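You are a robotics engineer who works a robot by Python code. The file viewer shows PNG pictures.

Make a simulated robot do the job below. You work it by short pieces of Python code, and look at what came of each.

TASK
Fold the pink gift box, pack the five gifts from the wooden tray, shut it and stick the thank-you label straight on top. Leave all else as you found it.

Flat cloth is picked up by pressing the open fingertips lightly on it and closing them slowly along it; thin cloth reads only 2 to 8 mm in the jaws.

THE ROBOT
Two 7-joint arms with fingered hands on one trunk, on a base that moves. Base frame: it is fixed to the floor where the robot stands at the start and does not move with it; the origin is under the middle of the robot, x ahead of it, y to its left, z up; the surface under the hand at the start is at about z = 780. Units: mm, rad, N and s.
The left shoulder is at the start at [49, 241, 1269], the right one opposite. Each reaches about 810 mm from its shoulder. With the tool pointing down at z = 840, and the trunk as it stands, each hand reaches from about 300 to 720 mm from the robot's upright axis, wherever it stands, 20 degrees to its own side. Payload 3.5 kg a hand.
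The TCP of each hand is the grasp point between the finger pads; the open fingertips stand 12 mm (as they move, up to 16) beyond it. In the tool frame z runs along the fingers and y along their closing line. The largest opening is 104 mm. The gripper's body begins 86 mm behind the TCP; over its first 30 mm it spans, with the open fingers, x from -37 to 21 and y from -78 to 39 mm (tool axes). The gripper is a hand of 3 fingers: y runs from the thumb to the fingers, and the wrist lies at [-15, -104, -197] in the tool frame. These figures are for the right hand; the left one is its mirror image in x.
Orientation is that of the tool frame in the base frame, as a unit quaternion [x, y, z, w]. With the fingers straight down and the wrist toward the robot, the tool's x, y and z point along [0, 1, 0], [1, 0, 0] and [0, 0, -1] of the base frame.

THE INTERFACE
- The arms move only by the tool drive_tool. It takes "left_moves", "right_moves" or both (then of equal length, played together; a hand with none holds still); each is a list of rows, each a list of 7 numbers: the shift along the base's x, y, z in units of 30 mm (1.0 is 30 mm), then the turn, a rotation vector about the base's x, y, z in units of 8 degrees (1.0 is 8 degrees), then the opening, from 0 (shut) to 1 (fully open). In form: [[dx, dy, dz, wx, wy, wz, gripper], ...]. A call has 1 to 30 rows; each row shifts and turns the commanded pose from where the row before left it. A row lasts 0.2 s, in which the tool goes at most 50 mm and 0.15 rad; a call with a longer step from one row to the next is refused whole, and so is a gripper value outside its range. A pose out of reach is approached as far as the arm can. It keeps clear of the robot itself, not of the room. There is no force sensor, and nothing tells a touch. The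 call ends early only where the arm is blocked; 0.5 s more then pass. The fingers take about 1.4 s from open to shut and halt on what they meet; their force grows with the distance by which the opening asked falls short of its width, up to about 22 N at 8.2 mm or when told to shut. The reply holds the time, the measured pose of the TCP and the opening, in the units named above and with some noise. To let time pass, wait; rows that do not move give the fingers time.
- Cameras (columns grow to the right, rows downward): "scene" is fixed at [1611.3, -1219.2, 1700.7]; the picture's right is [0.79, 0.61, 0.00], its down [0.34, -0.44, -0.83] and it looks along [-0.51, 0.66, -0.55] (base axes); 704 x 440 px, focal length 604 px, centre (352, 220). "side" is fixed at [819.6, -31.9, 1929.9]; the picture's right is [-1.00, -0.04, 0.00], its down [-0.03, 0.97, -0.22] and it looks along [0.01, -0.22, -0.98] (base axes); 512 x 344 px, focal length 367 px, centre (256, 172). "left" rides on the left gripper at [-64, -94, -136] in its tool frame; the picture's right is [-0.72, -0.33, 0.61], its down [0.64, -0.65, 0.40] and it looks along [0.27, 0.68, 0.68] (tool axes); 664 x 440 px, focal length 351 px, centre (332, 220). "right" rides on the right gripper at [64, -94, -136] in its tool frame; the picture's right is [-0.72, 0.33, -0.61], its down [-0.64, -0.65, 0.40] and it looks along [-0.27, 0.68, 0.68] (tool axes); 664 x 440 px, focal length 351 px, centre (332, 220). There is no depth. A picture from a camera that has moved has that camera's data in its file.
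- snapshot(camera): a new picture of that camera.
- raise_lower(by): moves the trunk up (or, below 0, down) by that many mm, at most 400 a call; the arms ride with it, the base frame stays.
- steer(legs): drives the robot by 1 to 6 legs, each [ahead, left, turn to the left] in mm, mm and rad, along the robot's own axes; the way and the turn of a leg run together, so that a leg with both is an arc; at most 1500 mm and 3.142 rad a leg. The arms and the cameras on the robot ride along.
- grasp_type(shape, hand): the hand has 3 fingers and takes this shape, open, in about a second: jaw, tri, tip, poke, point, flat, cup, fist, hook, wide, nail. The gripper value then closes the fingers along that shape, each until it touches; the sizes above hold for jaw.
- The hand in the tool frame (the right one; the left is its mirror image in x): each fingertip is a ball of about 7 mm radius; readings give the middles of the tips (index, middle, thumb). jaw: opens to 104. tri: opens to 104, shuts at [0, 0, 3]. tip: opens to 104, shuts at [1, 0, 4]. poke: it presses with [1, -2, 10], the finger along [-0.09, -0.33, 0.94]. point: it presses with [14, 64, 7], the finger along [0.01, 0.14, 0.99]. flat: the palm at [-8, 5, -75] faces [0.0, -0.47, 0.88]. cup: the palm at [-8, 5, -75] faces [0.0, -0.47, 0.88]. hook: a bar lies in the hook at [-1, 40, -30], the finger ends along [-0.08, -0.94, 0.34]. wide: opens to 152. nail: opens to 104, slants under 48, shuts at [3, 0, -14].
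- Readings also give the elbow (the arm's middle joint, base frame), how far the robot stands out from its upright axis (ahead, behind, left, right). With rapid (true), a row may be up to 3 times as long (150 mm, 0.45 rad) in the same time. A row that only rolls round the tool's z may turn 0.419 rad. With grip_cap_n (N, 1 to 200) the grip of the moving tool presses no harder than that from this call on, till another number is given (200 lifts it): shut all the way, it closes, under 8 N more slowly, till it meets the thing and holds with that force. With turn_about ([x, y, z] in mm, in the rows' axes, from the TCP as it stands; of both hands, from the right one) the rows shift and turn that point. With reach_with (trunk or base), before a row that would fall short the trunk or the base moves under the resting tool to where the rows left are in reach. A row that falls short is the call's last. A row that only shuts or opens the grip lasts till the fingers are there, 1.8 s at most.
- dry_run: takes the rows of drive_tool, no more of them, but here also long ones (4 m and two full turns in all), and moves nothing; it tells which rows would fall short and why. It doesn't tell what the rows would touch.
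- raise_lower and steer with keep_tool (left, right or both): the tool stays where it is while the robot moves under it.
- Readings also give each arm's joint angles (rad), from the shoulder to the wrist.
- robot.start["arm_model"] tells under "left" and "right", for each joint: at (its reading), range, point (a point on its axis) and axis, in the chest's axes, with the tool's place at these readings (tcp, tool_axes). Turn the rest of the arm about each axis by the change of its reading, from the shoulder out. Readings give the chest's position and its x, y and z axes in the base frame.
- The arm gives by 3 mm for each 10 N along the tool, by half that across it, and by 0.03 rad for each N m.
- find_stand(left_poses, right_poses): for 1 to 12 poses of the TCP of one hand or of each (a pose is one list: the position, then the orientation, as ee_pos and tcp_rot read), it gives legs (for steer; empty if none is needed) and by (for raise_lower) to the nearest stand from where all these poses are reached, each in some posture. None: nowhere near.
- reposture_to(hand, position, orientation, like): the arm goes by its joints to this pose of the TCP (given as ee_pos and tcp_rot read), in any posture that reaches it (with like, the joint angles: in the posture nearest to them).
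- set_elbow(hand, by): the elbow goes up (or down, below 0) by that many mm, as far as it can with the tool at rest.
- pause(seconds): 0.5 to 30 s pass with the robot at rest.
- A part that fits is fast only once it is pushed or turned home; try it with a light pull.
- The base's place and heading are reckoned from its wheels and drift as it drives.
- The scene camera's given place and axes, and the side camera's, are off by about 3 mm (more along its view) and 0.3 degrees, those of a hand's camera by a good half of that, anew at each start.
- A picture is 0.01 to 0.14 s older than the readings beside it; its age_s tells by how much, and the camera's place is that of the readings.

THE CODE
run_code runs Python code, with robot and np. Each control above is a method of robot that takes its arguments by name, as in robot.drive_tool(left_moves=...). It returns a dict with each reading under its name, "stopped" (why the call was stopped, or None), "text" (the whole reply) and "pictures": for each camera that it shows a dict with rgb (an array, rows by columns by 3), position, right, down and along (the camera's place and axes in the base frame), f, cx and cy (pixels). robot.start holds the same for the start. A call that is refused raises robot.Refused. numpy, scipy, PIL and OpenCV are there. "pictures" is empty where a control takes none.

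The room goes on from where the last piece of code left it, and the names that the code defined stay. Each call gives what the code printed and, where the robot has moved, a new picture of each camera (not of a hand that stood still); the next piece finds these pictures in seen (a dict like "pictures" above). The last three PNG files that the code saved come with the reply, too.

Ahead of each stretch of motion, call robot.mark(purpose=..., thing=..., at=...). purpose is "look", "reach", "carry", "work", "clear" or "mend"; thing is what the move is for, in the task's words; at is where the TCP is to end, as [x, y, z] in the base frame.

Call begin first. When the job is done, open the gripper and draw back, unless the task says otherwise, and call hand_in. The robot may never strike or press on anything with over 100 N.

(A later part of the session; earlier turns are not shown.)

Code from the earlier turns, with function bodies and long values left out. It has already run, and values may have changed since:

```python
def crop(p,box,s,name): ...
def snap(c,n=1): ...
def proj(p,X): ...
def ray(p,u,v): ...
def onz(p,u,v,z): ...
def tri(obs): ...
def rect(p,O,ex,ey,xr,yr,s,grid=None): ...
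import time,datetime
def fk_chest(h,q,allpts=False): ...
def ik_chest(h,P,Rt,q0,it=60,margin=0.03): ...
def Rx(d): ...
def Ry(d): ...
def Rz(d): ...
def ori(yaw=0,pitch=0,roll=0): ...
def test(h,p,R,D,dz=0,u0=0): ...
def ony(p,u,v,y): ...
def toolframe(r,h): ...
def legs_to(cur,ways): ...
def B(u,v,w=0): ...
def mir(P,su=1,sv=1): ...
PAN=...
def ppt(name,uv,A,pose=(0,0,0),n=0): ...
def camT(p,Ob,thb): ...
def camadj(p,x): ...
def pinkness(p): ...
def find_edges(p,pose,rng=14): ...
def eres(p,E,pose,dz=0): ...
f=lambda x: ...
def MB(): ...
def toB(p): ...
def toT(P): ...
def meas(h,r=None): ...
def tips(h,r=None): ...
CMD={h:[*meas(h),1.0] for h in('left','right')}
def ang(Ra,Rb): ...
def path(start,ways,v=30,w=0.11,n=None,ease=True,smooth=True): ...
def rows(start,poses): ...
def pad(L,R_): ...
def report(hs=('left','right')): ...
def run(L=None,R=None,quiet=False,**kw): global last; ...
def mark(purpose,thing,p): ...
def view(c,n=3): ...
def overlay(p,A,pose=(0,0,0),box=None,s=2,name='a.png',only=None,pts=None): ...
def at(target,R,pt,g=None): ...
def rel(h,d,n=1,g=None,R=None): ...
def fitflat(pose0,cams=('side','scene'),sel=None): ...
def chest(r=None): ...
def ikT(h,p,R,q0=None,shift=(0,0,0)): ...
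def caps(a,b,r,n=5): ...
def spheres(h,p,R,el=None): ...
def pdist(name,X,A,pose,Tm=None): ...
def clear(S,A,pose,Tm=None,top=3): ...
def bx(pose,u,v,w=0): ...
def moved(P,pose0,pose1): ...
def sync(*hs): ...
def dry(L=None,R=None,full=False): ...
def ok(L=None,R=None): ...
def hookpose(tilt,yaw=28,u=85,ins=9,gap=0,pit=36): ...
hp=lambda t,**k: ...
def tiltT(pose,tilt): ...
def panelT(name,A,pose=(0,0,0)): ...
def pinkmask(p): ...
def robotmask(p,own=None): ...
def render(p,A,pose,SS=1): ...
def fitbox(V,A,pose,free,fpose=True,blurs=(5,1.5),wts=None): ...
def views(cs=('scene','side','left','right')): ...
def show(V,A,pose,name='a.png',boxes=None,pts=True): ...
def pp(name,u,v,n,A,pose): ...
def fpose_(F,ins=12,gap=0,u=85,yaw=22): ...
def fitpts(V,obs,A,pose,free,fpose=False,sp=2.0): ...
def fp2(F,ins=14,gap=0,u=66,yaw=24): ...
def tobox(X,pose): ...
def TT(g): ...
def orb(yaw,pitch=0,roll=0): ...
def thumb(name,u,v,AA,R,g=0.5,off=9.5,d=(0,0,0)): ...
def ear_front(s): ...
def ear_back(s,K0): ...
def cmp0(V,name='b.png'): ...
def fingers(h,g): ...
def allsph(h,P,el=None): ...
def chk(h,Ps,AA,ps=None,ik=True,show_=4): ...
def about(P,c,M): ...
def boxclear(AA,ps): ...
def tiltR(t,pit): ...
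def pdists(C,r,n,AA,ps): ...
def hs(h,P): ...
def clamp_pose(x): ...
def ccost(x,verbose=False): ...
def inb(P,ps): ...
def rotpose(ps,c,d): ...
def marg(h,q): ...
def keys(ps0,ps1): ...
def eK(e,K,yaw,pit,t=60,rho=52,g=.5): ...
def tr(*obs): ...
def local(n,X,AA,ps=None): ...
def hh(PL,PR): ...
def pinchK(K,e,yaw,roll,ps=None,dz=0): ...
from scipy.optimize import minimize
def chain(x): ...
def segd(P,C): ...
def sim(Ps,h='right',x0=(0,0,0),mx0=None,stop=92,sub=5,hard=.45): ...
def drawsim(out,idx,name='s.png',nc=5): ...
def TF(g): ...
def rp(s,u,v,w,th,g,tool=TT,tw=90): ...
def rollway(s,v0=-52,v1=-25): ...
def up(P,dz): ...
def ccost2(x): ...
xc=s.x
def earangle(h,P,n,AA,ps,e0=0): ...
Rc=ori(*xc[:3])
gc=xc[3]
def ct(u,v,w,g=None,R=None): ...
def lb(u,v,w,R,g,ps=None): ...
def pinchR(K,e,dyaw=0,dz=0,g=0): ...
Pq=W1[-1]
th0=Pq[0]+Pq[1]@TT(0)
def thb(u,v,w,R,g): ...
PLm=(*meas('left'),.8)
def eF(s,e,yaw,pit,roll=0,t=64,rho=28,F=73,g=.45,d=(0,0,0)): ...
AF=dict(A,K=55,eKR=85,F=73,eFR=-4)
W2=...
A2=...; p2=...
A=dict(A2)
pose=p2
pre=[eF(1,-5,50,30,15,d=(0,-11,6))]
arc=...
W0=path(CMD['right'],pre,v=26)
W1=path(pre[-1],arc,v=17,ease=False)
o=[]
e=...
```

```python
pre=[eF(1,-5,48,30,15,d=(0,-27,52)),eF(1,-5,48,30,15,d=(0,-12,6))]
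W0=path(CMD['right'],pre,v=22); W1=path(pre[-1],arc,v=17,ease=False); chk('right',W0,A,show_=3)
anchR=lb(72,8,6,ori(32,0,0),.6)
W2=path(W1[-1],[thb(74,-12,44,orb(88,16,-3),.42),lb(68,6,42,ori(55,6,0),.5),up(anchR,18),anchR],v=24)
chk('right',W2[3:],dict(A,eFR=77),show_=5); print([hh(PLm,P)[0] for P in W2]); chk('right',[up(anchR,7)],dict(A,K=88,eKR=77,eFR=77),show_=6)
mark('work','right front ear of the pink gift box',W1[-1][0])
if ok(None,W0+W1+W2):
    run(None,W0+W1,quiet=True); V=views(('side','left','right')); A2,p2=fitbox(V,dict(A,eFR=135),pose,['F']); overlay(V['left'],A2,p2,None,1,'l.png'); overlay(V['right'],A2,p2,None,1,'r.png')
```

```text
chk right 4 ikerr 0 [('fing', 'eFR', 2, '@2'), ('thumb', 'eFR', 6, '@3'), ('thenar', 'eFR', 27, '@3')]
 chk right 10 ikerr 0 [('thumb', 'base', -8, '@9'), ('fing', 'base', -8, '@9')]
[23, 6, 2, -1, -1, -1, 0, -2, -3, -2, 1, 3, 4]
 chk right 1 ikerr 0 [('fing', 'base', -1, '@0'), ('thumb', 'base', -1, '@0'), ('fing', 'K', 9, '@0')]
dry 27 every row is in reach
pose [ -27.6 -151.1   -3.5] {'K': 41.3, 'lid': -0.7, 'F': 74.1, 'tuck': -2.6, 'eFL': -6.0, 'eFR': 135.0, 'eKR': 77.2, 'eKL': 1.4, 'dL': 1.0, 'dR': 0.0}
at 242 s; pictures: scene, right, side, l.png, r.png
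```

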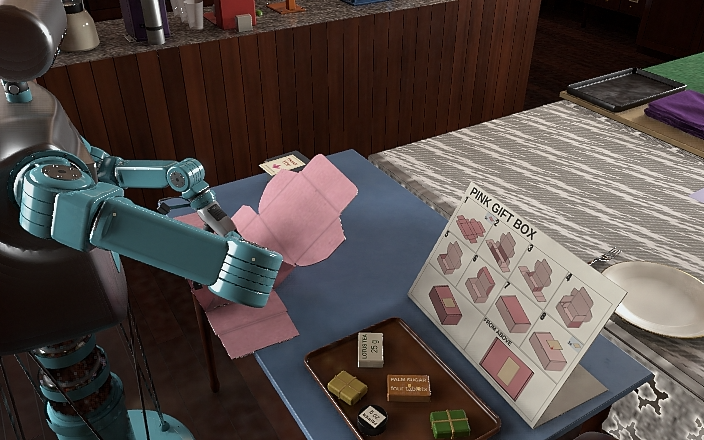

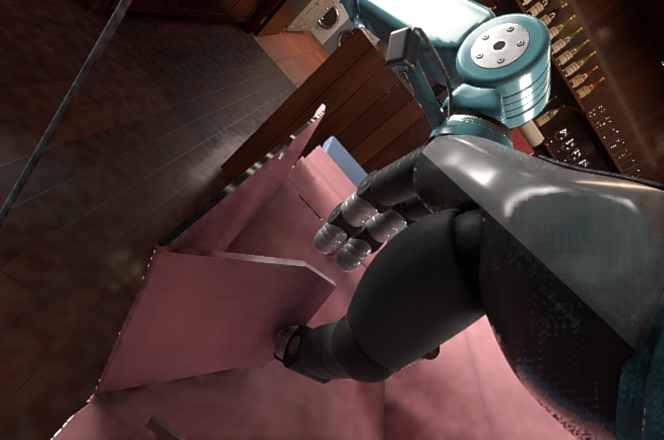

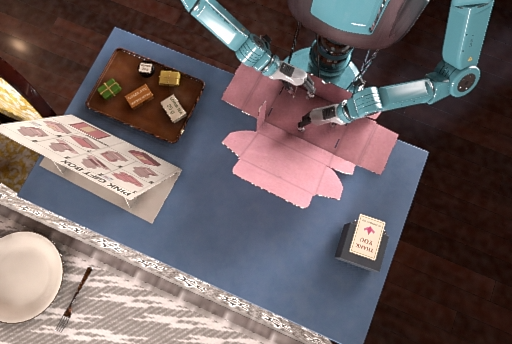

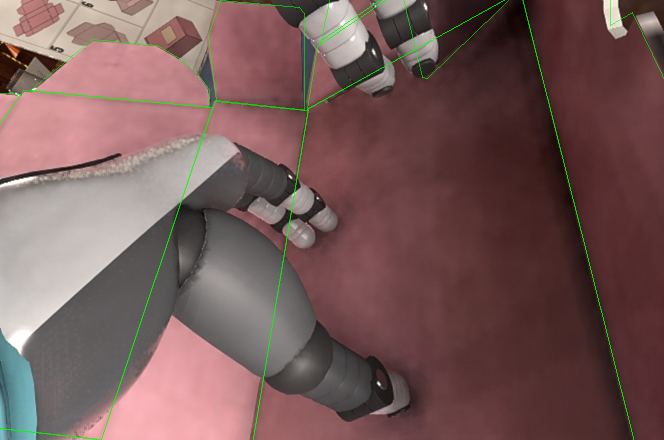

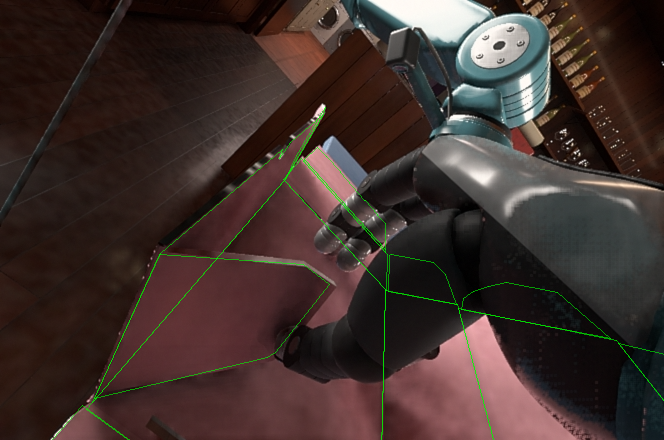

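```python
A=dict(A2,eFR=77); pose=p2
anchR=lb(82,6,5.5,ori(18,0,0),.55)
W2=path(CMD['right'],[thb(77,-11,44,orb(86,15,-3),.22),lb(82,2,42,ori(50,6,0),.3),up(anchR,17),anchR],v=24)
chk('right',W2[3:],A,show_=5); print([hh(PLm,P)[0] for P in W2]); chk('right',[up(anchR,8)],dict(A,K=88),show_=6)
# left: out of the box and in front of the left front ear
pL,RL,gL=CMD['left']
preL=[eF(-1,-5,48,30,15,d=(0,-27,52)),eF(-1,-5,48,30,15,d=(0,-12,6))]
arcL=[eF(-1,5,52,30,12,F=76),eF(-1,30,60,29,8,F=78),eF(-1,60,70,27,3,F=77),eF(-1,90,82,25,0,F=75),eF(-1,115,90,22,-2,F=74,t=65),eF(-1,135,96,20,-4,F=73,t=67)]
L0=path(CMD['left'],[(pL+[-6,0,26],RL,.7),thb(-150,-62,92,orb(-56,20,-8),.45),thb(-188,-112,98,orb(-50,30,-16),.45)]+preL,v=30)
L1=path(preL[-1],arcL,v=17,ease=False)
chk('left',L0,A,show_=4); e=0;o=[]
for P in L1: e=earangle('left',P,'eFL',dict(A,F=74),pose,e); o.append(int(e))
print(o,[hh(P,anchR)[0] for P in L1]); ok([tuple(CMD['left'])]*len(W2)+L0+L1,W2)
```

```text
chk right 13 ikerr 0 [('thumb', 'base', -8, '@12'), ('fing', 'base', -8, '@12'), ('thenar', 'eFR', 19, '@3'), ('thumb', 'eFR', 26, '@4')]
[31, 22, 19, 17, 17, 17, 20, 20, 18, 16, 16, 17, 20, 23, 26, 27]
 chk right 1 ikerr 0 [('fing', 'base', 0, '@0'), ('thumb', 'base', 0, '@0'), ('fing', 'K', 9, '@0')]
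 chk left 12 ikerr 0 [('fing', 'eFL', 1, '@10'), ('thumb', 'eFL', 6, '@11'), ('fing', 'base', 11, '@0'), ('thumb', 'base', 11, '@0'), ('thenar', 'eFL', 27, '@11')]
[2, 17, 33, 49, 64, 79, 94, 108, 122, 135] [174, 173, 168, 159, 146, 129, 113, 96, 79, 63]
dry 38 every row is in reach
at 242 s; pictures: scene, side
```

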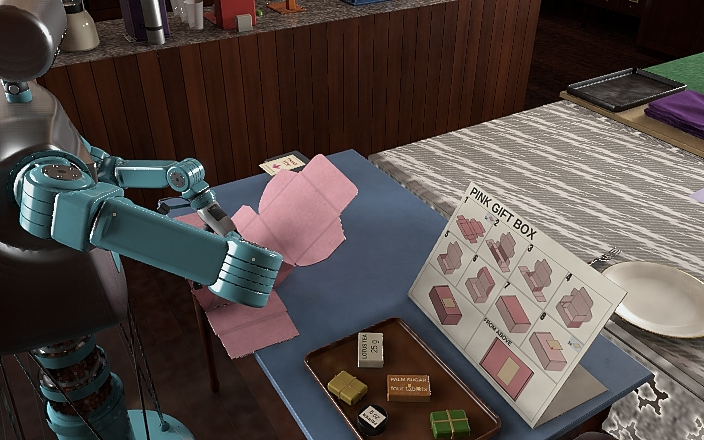

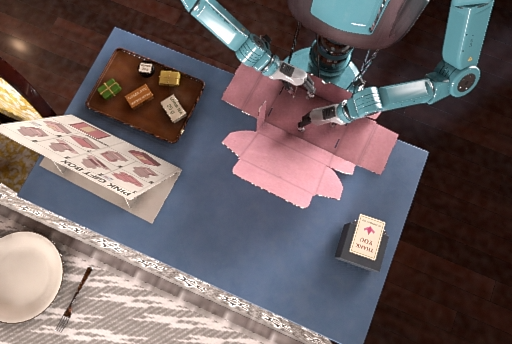

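```python
preL=[eF(-1,-5,43,30,15,d=(0,-26,52)),eF(-1,-5,45,30,15,d=(0,-12,6))]
L0=path(CMD['left'],[(pL+[-6,0,26],RL,.7),thb(-150,-62,92,orb(-54,20,-8),.45),thb(-188,-112,98,orb(-45,30,-16),.45)]+preL,v=30)
L1=path(preL[-1],arcL,v=17,ease=False); chk('left',L0,A,show_=2)
mark('reach','floor of the pink gift box (pin it)',anchR[0]); run(None,W2)
mark('work','left front ear of the pink gift box',L1[-1][0])
if ok(L0+L1): run(L0+L1[:4])
V=views(); A2,p2=fitbox(V,dict(A,eFL=49),pose,['F','eFL','eFR','K']); show({c:V[c] for c in('scene','side')},A2,p2,boxes={'scene':(100,60,420,380)})
```

```text
chk left 12 ikerr 0 [('fing', 'eFL', 5, '@10'), ('thumb', 'eFL', 7, '@11'), ('fing', 'base', 11, '@0'), ('thumb', 'base', 11, '@0')]
right p [  54.2 -147.6   13.9] err [-0.4  2.5  8.4] rot [ 0.   0.3 -0. ] w 55.7 q [ 1.38  0.46 -2.12  2.07  0.26 -1.25  1.85]
   tips [[40.2, -115.8, 10.2], [56.5, -112.7, 11.7], [65.0, -184.2, 11.0]] tool [[5.6, 34.3, 3.8], [-11.0, 33.3, 2.2], [-1.4, -38.1, 2.8]] elb [ 341. -194.  338.]
dry 22 every row is in reach
left p [-181.4 -177.6   54.3] err [-0.4 -0.4 -0.2] rot [ 0.1  0.3 -0. ] w 46.5 q [ 0.07  0.91 -0.43  1.9   1.88 -0.8  -1.26]
   tips [[-152.4, -173.7, 65.3], [-158.3, -157.6, 64.1], [-206.7, -187.0, 36.7]] tool [[-6.1, 30.4, 4.0], [11.1, 29.8, 3.7], [0.1, -32.1, 3.0]] elb [-479. -459.  243.]
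pose [ -28.7 -150.9   -3.6] {'K': 41.0, 'lid': -0.7, 'F': 76.7, 'tuck': -2.6, 'eFL': 37.1, 'eFR': 68.2, 'eKR': 77.2, 'eKL': 1.4, 'dL': 1.0, 'dR': 0.0}
at 249 s; pictures: scene, right, left, side, a.png
```

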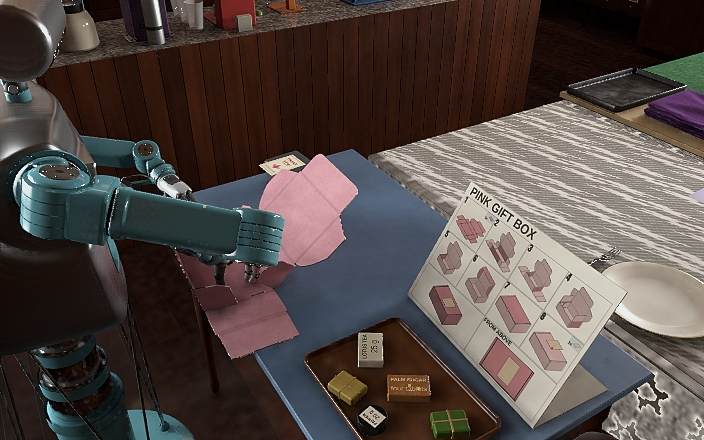

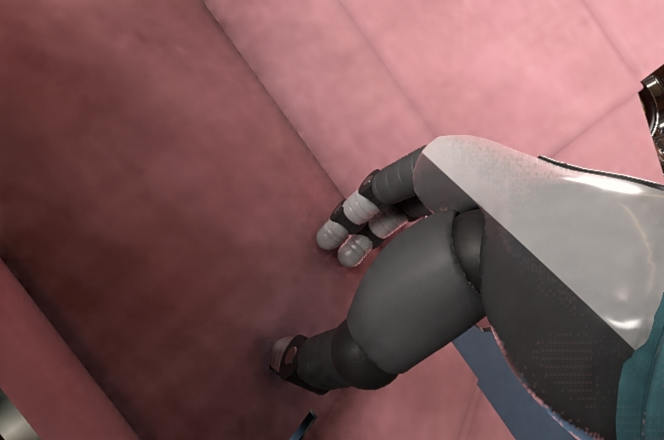

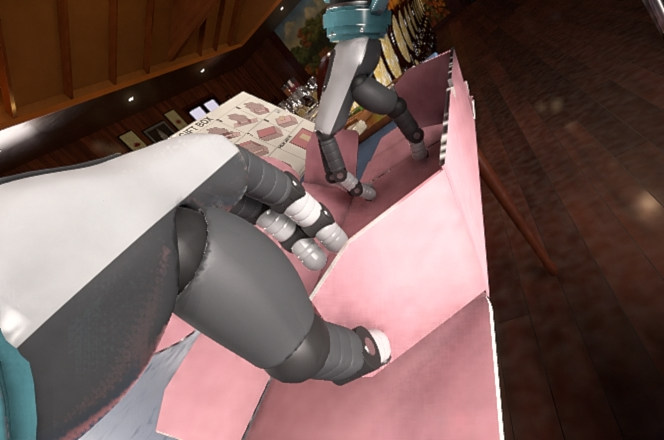

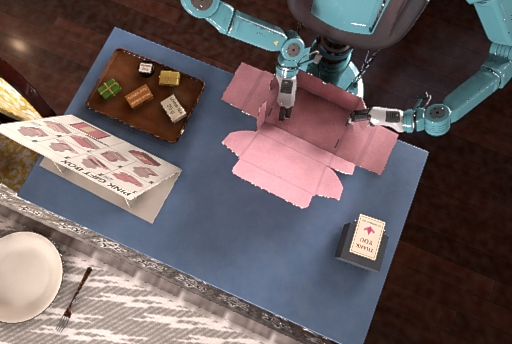

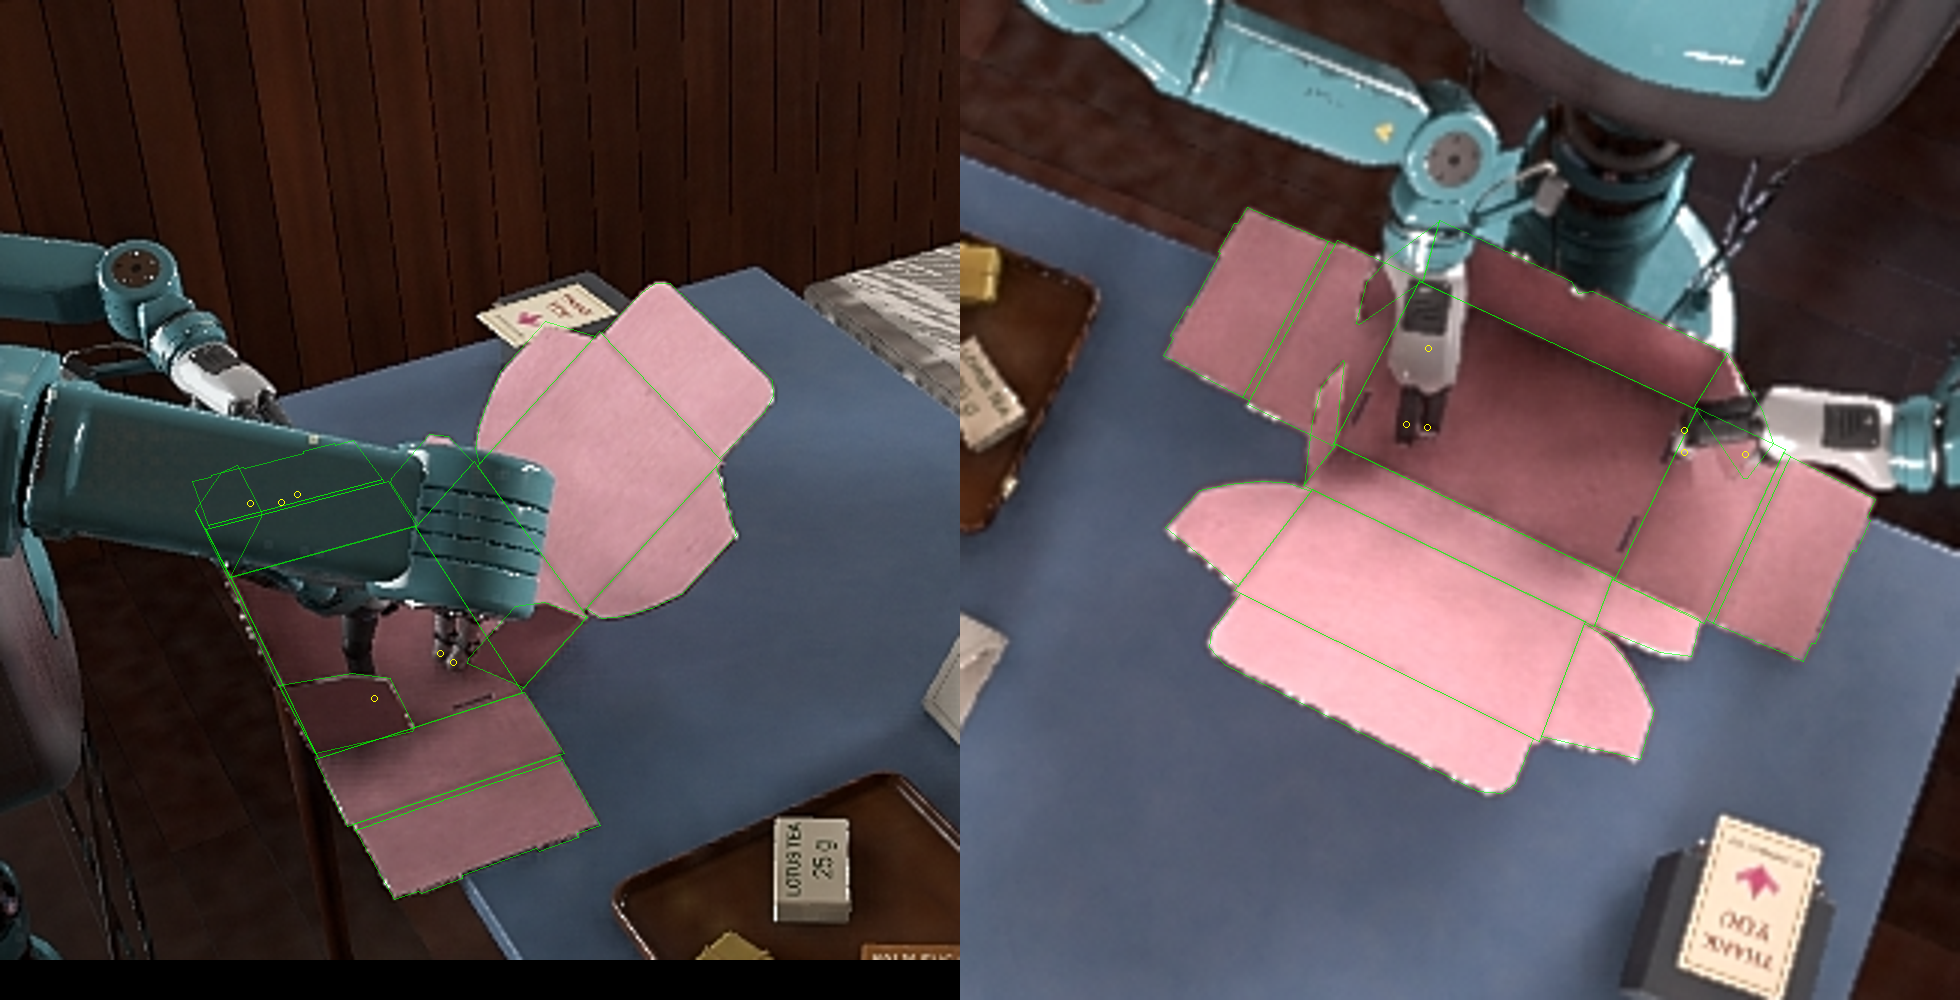

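```python
A=dict(A2,eFL=77,eFR=69,F=74); pose=p2
PE={n:(np.array(PAN[n][3],float),np.roll(np.array(PAN[n][3],float),-1,0)) for n in PAN}
def polyd(n,l):
    a,b=PE[n]; d=b-a; x=l[:,None,:2]-a; t=np.clip((x*d).sum(2)/(d*d).sum(1),0,1); dist=np.linalg.norm(x-t[...,None]*d,axis=2).min(1)
    c=((a[:,1]>l[:,None,1])!=(b[:,1]>l[:,None,1]))&(l[:,None,0]<a[:,0]+x[...,1]*d[:,0]/np.where(d[:,1]==0,1e-9,d[:,1]))
    return np.where(c.sum(1)%2==1,0,dist)
def pdists(C,r,n,AA,ps):
    R,t=panelT(n,AA,ps); l=(C-t)@R; return np.hypot(polyd(n,l),l[:,2])-r-0.9,l
def sim3(h,Ps,AA,ps,En,panels,sub=5,pr=True):
    "En: {hinge: energy(angle)}"
    names=list(En); x=np.array([AA.get(n,0) for n in names],float); res=[]
    for i,(P0,P1) in enumerate(zip([Ps[0]]+Ps[:-1],Ps)):
        k,C0,r=hs(h,P0); _,C1,_=hs(h,P1)
        for t in np.arange(1,sub+1)/sub:
            C=C0+(C1-C0)*t; B_=dict(AA,**dict(zip(names,x))); near={n:pdists(C,r,n,B_,ps)[0]<22 for n in panels}
            def E(x):
                B_=dict(AA,**dict(zip(names,x)))
                return sum(En[n](a) for n,a in zip(names,x))+sum(1500*(np.minimum(0,pdists(C[m],r[m],n,B_,ps)[0])**2).sum() for n,m in near.items() if m.any())
            x=minimize(E,x,method='L-BFGS-B',bounds=[(a-4,a+4) for a in x],options={'maxiter':25}).x
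        B_=dict(AA,**dict(zip(names,x))); cs=[]
        for n in panels:
            d,l=pdists(C,r,n,B_,ps); j=d.argmin()
            if d[j]<1: cs.append('%s-%s@%s%s'%(k[j],n,l[j].round().astype(int).tolist(),'!%.0f'%d[j] if d[j]<-1 else ''))
        lo=(C[:,2]-r); res.append(B_)
        if pr: print(i,dict(zip(names,x.round().astype(int).tolist())),cs,'low',k[lo.argmin()],round(lo.min()))
    return res
def virgin(k,ty,h=.15): return lambda a:(.5*k*a*a if abs(a)<ty/k else .5*ty*ty/k+ty*(abs(a)-ty/k)+.5*h*(abs(a)-ty/k)**2)
EnK={'K':lambda a:1.6*(a-54)**2+55*57.3*np.sin(np.radians(a)),'eKL':virgin(3.6,50),'lid':virgin(12,160),'dL':virgin(7,95)}
def kf(u,v,w,g,Kf,R=None):
    P=at([u,v,w],Rc if R is None else R,TT(g),g); return inb(about(P,np.array([0,81.5,1.]),Rx(-(87-Kf))),pose)
wayK=[kf(-228,100,52,.15,47),kf(-194,97,50,.15,46),kf(-187,68,48,.33,52),kf(-170,36,46,.58,50),kf(-150,23,44,.7,45),kf(-122,19,40,.68,50),kf(-102,24,28,.62,70),kf(xc[4],xc[5],11,gc,87)]
LK=[wayK[0]]+path(wayK[0],wayK[1:],v=15,ease=False); t0=time.time(); rs=sim3('left',LK,A,pose,EnK,['K','lid','dL','eKL']); print(time.time()-t0)
```

```text
0 {'K': 41, 'eKL': 0, 'lid': 0, 'dL': 0} [] low fing -8
1 {'K': 41, 'eKL': 0, 'lid': 0, 'dL': 0} [] low fing -9
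2 {'K': 42, 'eKL': 1, 'lid': 0, 'dL': 0} ['thumb-eKL@[-203, 136, -9]'] low fing -9
3 {'K': 47, 'eKL': 6, 'lid': 0, 'dL': 0} ['thumb-eKL@[-209, 138, -10]'] low fing -5
4 {'K': 55, 'eKL': 15, 'lid': 0, 'dL': 0} ['thumb-eKL@[-206, 139, -11]'] low fing 7
5 {'K': 54, 'eKL': 34, 'lid': 0, 'dL': 0} ['thumb-eKL@[-187, 128, -9]'] low fing 14
6 {'K': 50, 'eKL': 53, 'lid': 0, 'dL': 0} ['thumb-eKL@[-190, 124, -9]'] low fing 18
7 {'K': 47, 'eKL': 67, 'lid': 0, 'dL': 0} ['thumb-eKL@[-190, 122, -9]'] low fing 17
8 {'K': 43, 'eKL': 81, 'lid': 0, 'dL': 0} ['thumb-eKL@[-190, 119, -9]'] low fing 16
9 {'K': 45, 'eKL': 94, 'lid': 0, 'dL': 1} ['fing-dL@[-158, 177, -9]', 'thumb-eKL@[-190, 116, -9]'] low fing 19
10 {'K': 50, 'eKL': 103, 'lid': 0, 'dL': 1} ['fing-dL@[-147, 174, -10]', 'thumb-eKL@[-190, 116, -9]'] low fing 22
11 {'K': 61, 'eKL': 111, 'lid': 1, 'dL': 7} ['fing-dL@[-157, 174, -7]', 'thumb-eKL@[-186, 118, -9]'] low fing 26
12 {'K': 66, 'eKL': 118, 'lid': -1, 'dL': 10} ['palm-dL@[-168, 163, -6]', 'thumb-eKL@[-187, 113, -9]'] low fing 26
13 {'K': 73, 'eKL': 121, 'lid': 1, 'dL': 4} ['fing-dL@[-147, 165, -6]', 'thumb-eKL@[-187, 110, -9]'] low fing 25
14 {'K': 72, 'eKL': 120, 'lid': 0, 'dL': 0} ['fing-K@[-129, 157, -10]', 'thumb-eKL@[-189, 99, -9]'] low fing 24
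15 {'K': 79, 'eKL': 120, 'lid': 0, 'dL': 0} ['fing-K@[-129, 151, -10]', 'thumb-eKL@[-189, 93, -9]'] low thumb 15
16 {'K': 86, 'eKL': 119, 'lid': 0, 'dL': 0} ['fing-K@[-129, 143, -10]', 'thumb-eKL@[-190, 88, -9]'] low thumb 2
6.731622934341431
at 249 s; pictures: none, as the robot has not moved
```

```python
def kf(u,v,w,g,Kf,Ko=None):
    Ko=Kf if Ko is None else Ko; c=np.array([0,81.5,1.]); X=c+Rx(-(87-Kf))@(np.array([u,v,w])-c)
    return inb(at(X,Rx(-(87-Ko))@Rc,TT(g),g),pose)
wayK=[kf(-226,99,54,.15,46,84),kf(-194,96,52,.15,47,80),kf(-187,68,48,.3,52,66),kf(-170,36,46,.55,50,53),kf(-150,23,44,.7,46),kf(-122,19,40,.68,51),kf(-102,24,28,.62,70),kf(xc[4],xc[5],11,gc,87)]
LK=[wayK[0]]+path(wayK[0],wayK[1:],v=15,ease=False); rs=sim3('left',LK,A,pose,EnK,['K','lid','dL','eKL'])
La=L1[4:]+path(L1[-1],[eF(-1,112,88,22,-2,F=74,t=66),eF(-1,84,78,24,0,F=74,t=66),eF(-1,62,68,24,8,F=74,t=72,g=.3)],v=20,ease=False)
Lb=path(La[-1],[thb(-205,-8,62,orb(-50,22,-28),.2),thb(-240,60,52,orb(-24,18,-52),.15),wayK[0]],v=30)
chk('left',Lb,A,show_=5); print([hh(P,anchR)[0] for P in LK[-4:]]); ok(La+Lb+LK[1:])
```

```text
0 {'K': 41, 'eKL': 0, 'lid': 0, 'dL': 0} [] low fing 19
1 {'K': 41, 'eKL': 0, 'lid': 0, 'dL': 0} ['thumb-eKL@[-208, 136, -9]'] low fing 19
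2 {'K': 44, 'eKL': 4, 'lid': 0, 'dL': 0} ['thumb-eKL@[-213, 138, -6]'] low fing 18
3 {'K': 49, 'eKL': 9, 'lid': 0, 'dL': 0} ['thumb-eKL@[-208, 136, -10]'] low fing 20
4 {'K': 53, 'eKL': 18, 'lid': 0, 'dL': 0} ['thumb-eKL@[-207, 137, -11]'] low fing 24
5 {'K': 55, 'eKL': 29, 'lid': 0, 'dL': 0} ['thumb-eKL@[-187, 128, -9]'] low fing 26
6 {'K': 51, 'eKL': 47, 'lid': 0, 'dL': 0} ['thumb-eKL@[-189, 125, -9]'] low fing 25
7 {'K': 48, 'eKL': 61, 'lid': 0, 'dL': 0} ['thumb-eKL@[-190, 122, -9]'] low fing 22
8 {'K': 44, 'eKL': 76, 'lid': 0, 'dL': 0} ['thumb-eKL@[-191, 120, -9]'] low fing 17
9 {'K': 43, 'eKL': 89, 'lid': 0, 'dL': 0} ['fing-dL@[-163, 178, -6]', 'thumb-eKL@[-191, 114, -9]'] low fing 19
10 {'K': 49, 'eKL': 100, 'lid': 0, 'dL': 1} ['fing-dL@[-150, 175, -10]', 'thumb-eKL@[-190, 116, -9]'] low fing 22
11 {'K': 58, 'eKL': 109, 'lid': 4, 'dL': 6} ['fing-dL@[-159, 175, -4]!-1', 'thumb-eKL@[-188, 117, -9]'] low fing 26
12 {'K': 69, 'eKL': 117, 'lid': 1, 'dL': 7} ['palm-dL@[-169, 164, -7]', 'thumb-eKL@[-185, 118, -9]'] low fing 26
13 {'K': 73, 'eKL': 121, 'lid': 1, 'dL': 4} ['fing-dL@[-148, 165, -6]', 'thumb-eKL@[-186, 111, -9]'] low fing 25
14 {'K': 72, 'eKL': 120, 'lid': 0, 'dL': 0} ['fing-K@[-129, 157, -10]', 'thumb-eKL@[-189, 99, -9]'] low fing 24
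15 {'K': 79, 'eKL': 120, 'lid': 0, 'dL': 0} ['fing-K@[-129, 151, -10]', 'thumb-eKL@[-189, 93, -9]'] low thumb 16
16 {'K': 86, 'eKL': 119, 'lid': 0, 'dL': 0} ['fing-K@[-129, 143, -10]', 'thumb-eKL@[-190, 88, -9]'] low thumb 2
 chk left 13 ikerr 0 [('fing', 'eFL', -1, '@1'), ('fing', 'eKL', 14, '@11'), ('thumb', 'eKL', 16, '@12'), ('fing', 'table', 20, '@12'), ('thumb', 'eFL', 25, '@0')]
[139, 136, 134, 132]
dry 40 every row is in reach
at 249 s; pictures: scene, side
```

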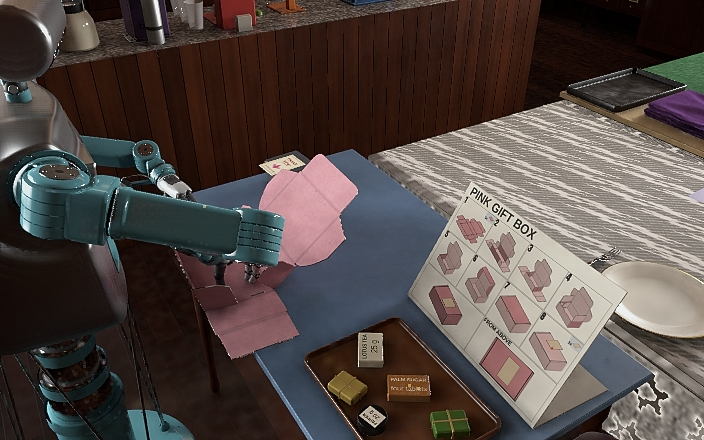

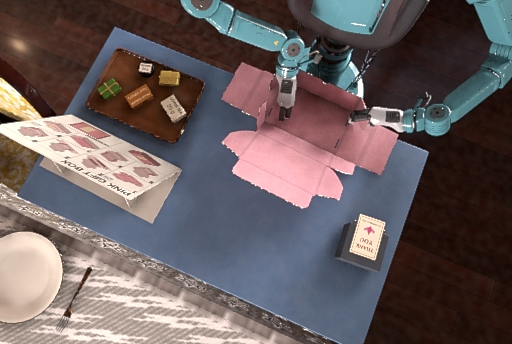

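```python
wayK=[kf(-226,99,54,.15,46,84),kf(-194,96,52,.15,47,80),kf(-187,68,48,.3,52,66),kf(-170,36,44,.55,50,54),kf(-150,23,38,.7,47),kf(-124,19,29,.68,53),kf(-104,23,17,.63,72),kf(xc[4],xc[5],11,gc,87)]
LK=[wayK[0]]+path(wayK[0],wayK[1:],v=15,ease=False); rs=sim3('left',LK,A,pose,EnK,['K','lid','dL','eKL'])
La=L1[4:]+path(L1[-1],[eF(-1,112,88,22,-2,F=74,t=66),eF(-1,82,80,24,0,F=74,t=68)],v=16,ease=False)
Lb=path(La[-1],[thb(-156,16,52,orb(-72,24,-6),.3),thb(-205,38,56,orb(-48,22,-32),.18),thb(-242,78,46,orb(-24,18,-54),.15),wayK[0]],v=30)
chk('left',Lb,A,show_=5)
if ok(La+Lb):
    run(La,quiet=True); mark('reach','left back ear of the pink gift box',Lb[-1][0]); run(Lb)
    V=views(); A2,p2=fitbox(V,A,pose,['F','eFL','eFR','K','eKL']); show({c:V[c] for c in('side','left')},A2,p2)
```

```text
0 {'K': 41, 'eKL': 0, 'lid': 0, 'dL': 0} [] low fing 19
1 {'K': 41, 'eKL': 0, 'lid': 0, 'dL': 0} [] low fing 19
2 {'K': 44, 'eKL': 3, 'lid': 0, 'dL': 0} ['thumb-eKL@[-207, 137, -8]'] low fing 18
3 {'K': 49, 'eKL': 9, 'lid': 0, 'dL': 0} ['thumb-eKL@[-209, 136, -10]'] low fing 19
4 {'K': 53, 'eKL': 16, 'lid': 0, 'dL': 0} ['thumb-eKL@[-207, 137, -11]'] low fing 24
5 {'K': 55, 'eKL': 27, 'lid': 0, 'dL': 0} ['thumb-eKL@[-187, 128, -9]'] low fing 26
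6 {'K': 51, 'eKL': 45, 'lid': 0, 'dL': 0} ['thumb-eKL@[-189, 124, -9]'] low fing 25
7 {'K': 47, 'eKL': 61, 'lid': 0, 'dL': 0} ['thumb-eKL@[-191, 119, -9]'] low fing 21
8 {'K': 44, 'eKL': 74, 'lid': 0, 'dL': 0} ['thumb-eKL@[-191, 113, -9]'] low fing 15
9 {'K': 42, 'eKL': 86, 'lid': 0, 'dL': 0} ['fing-K@[-122, 147, -9]', 'thumb-eKL@[-191, 104, -9]'] low fing 14
10 {'K': 47, 'eKL': 97, 'lid': 0, 'dL': 0} ['fing-K@[-110, 141, -8]', 'thumb-eKL@[-190, 101, -9]'] low fing 15
11 {'K': 52, 'eKL': 105, 'lid': 0, 'dL': 0} ['fing-K@[-101, 137, -8]', 'fing-dL@[-145, 161, -5]', 'thumb-eKL@[-190, 98, -9]'] low fing 17
12 {'K': 57, 'eKL': 112, 'lid': 0, 'dL': 0} ['fing-K@[-94, 133, -8]', 'thumb-eKL@[-189, 93, -9]'] low fing 17
13 {'K': 64, 'eKL': 117, 'lid': 0, 'dL': 0} ['fing-K@[-132, 153, -8]', 'thumb-eKL@[-189, 91, -9]'] low fing 16
14 {'K': 72, 'eKL': 119, 'lid': 0, 'dL': 0} ['fing-K@[-131, 149, -9]', 'thumb-eKL@[-189, 89, -9]'] low fing 16
15 {'K': 79, 'eKL': 119, 'lid': 0, 'dL': 0} ['fing-K@[-130, 146, -10]', 'thumb-eKL@[-189, 88, -9]'] low thumb 11
16 {'K': 86, 'eKL': 119, 'lid': 0, 'dL': 0} ['fing-K@[-129, 143, -10]', 'thumb-eKL@[-190, 88, -9]'] low thumb 2
 chk left 15 ikerr 0 [('thumb', 'eFL', 2, '@0'), ('fing', 'eKL', 16, '@13'), ('thumb', 'eKL', 16, '@14'), ('fing', 'table', 20, '@14'), ('thenar', 'eFL', 28, '@0')]
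dry 26 every row is in reach
left p [-244.4    6.9   34.9] err [ 0.9 -0.6  0.4] rot [-0.  -0.4  0.2] w 17.6 q [ 0.69  0.47 -0.4   0.61  2.16 -1.19 -0.86]
   tips [[-235.2, 19.0, 41.3], [-242.7, 23.7, 27.1], [-245.3, -8.6, 29.9]] tool [[-5.6, 14.9, 4.2], [11.1, 14.5, 3.5], [-0.1, -16.1, 2.9]] elb [-381. -304.  218.]
pose [ -28.9 -151.2   -3.5] {'K': 40.9, 'lid': -0.7, 'F': 74.9, 'tuck': -2.6, 'eFL': 64.5, 'eFR': 76.5, 'eKR': 77.2, 'eKL': 2.3, 'dL': 1.0, 'dR': 0.0}
at 255 s; pictures: scene, left, side, a.png, l.png
```

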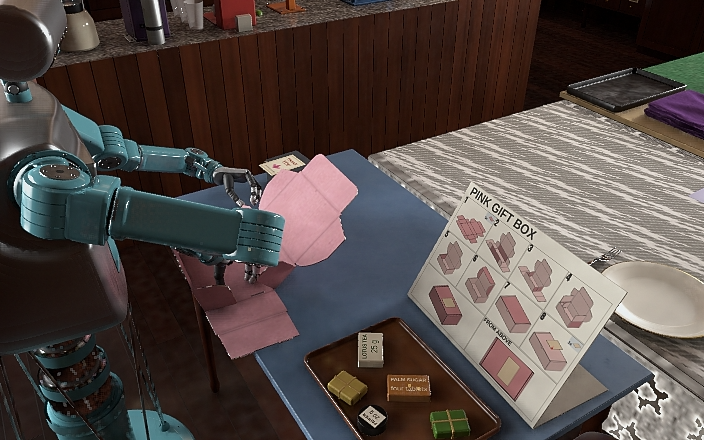

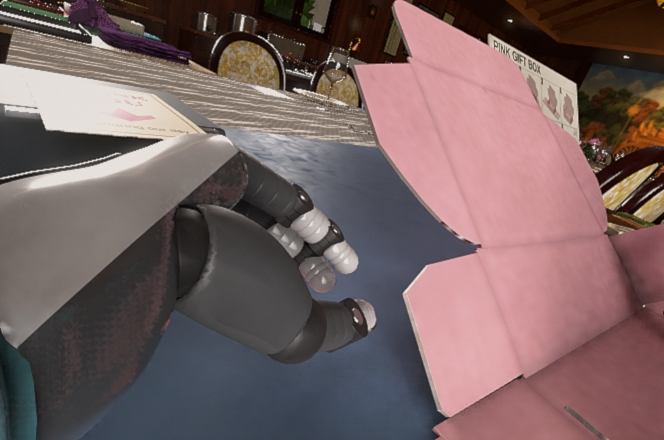

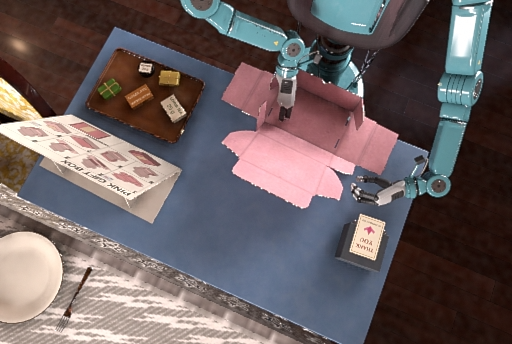

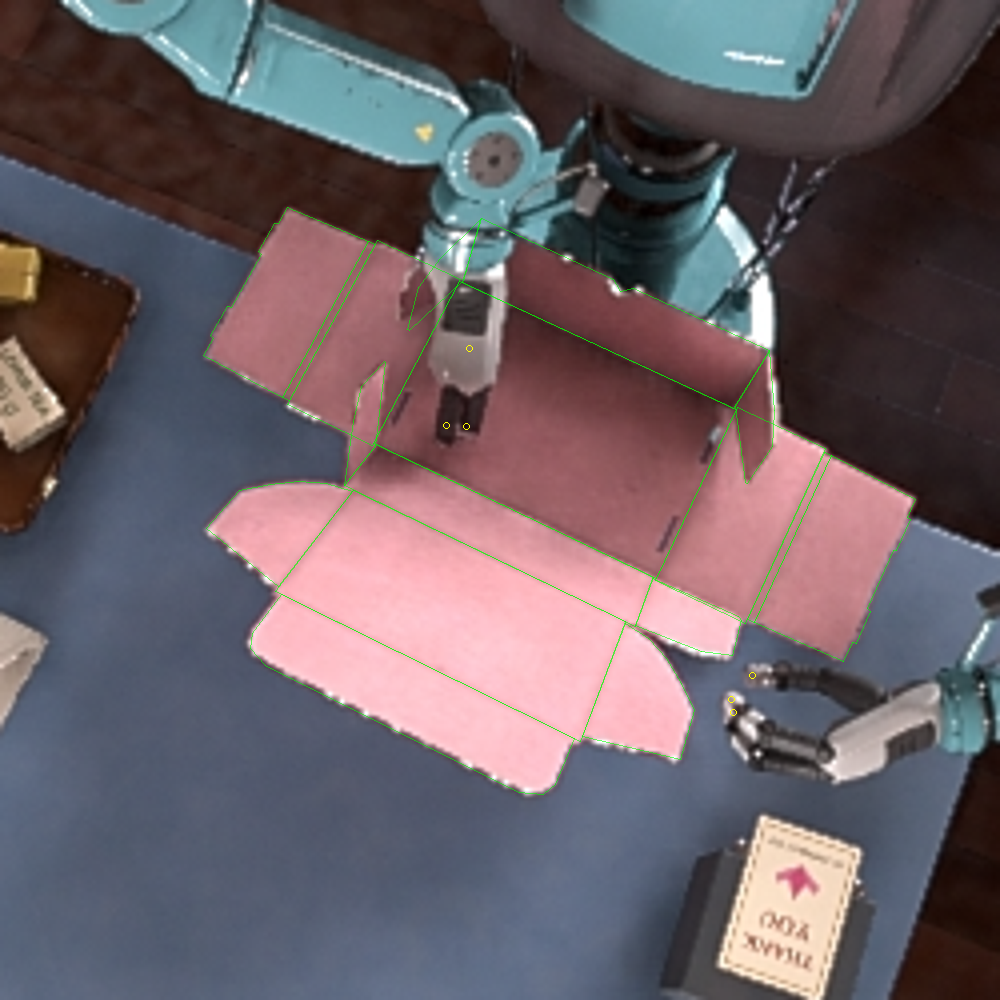

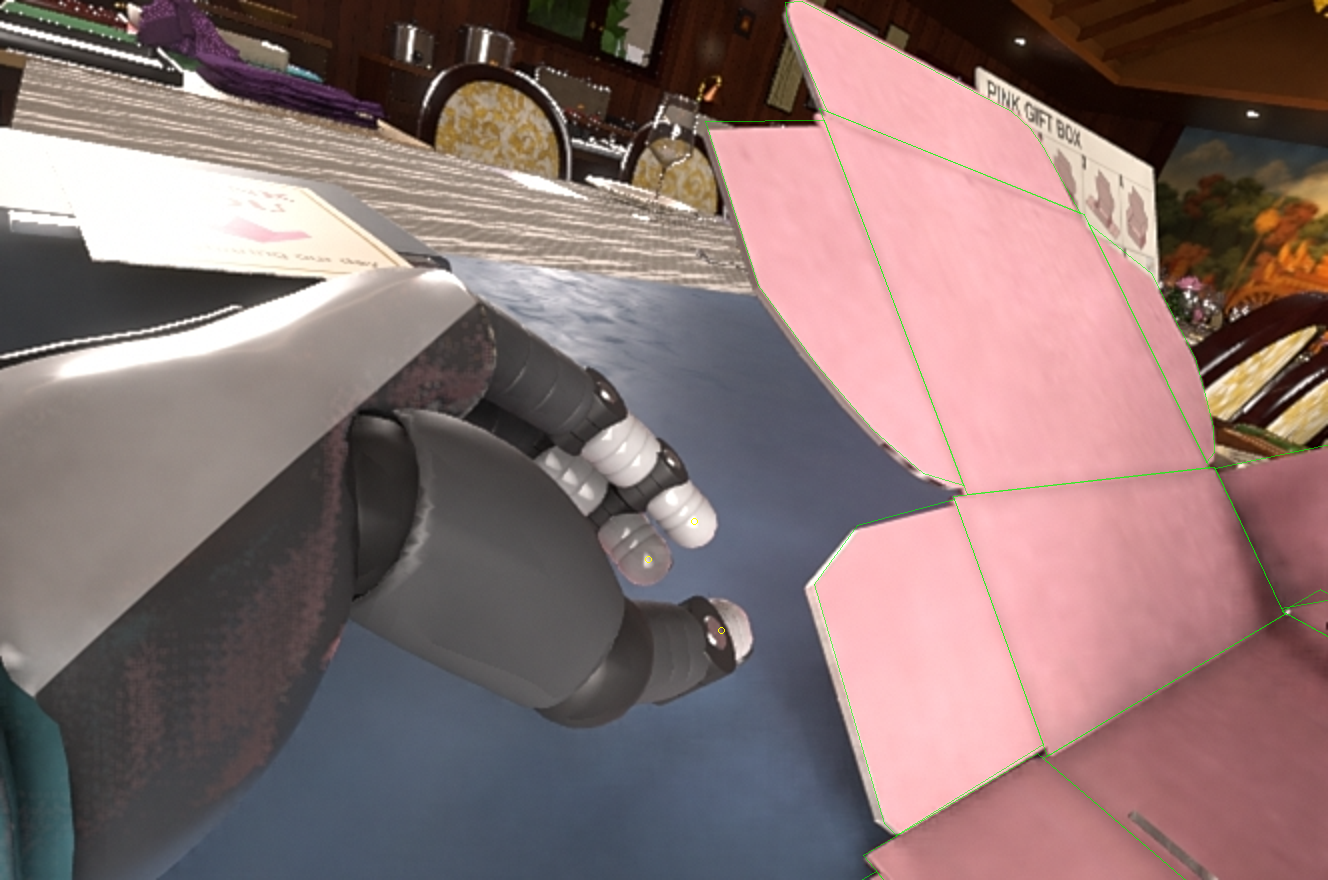

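```python
A=dict(A2,eFR=68); pose=p2
mark('work','left back ear of the pink gift box',LK[-1][0]); run(LK[1:9])
V=views(); A2,p2=fitbox(V,dict(A,eKL=74,K=44),pose,['K','eKL','lid']); show({c:V[c] for c in('side','left')},A2,p2); print(local('K',tips('left'),A2,p2).round(1),local('eKL',tips('left')[2],A2,p2).round(1))
```

```text
left p [-168.7  -40.3   51.6] err [ 1.3 -0.7  0.6] rot [ 0.1 -0.2  0.1] w 74.3 q [ 0.66  0.67 -0.78  1.19  1.97 -0.94  0.17]
   tips [[-154.0, -2.4, 40.0], [-161.4, -6.8, 25.3], [-177.7, -87.7, 71.8]] tool [[-6.2, 41.7, 3.4], [10.9, 41.7, 3.6], [-1.4, -52.2, 2.0]] elb [-421. -331.  235.]
pose [ -28.9 -151.1   -3.5] {'K': 44.6, 'lid': 1.5, 'F': 74.9, 'tuck': -2.6, 'eFL': 64.5, 'eFR': 68.0, 'eKR': 77.2, 'eKL': 73.7, 'dL': 1.0, 'dR': 0.0}
[[-134.   151.   -13.7]
 [-141.1  137.2  -20.9]
 [-152.4  111.7   69.7]] [-199.9  111.7   -6.3]
at 257 s; pictures: scene, left, side, a.png, l.png
```

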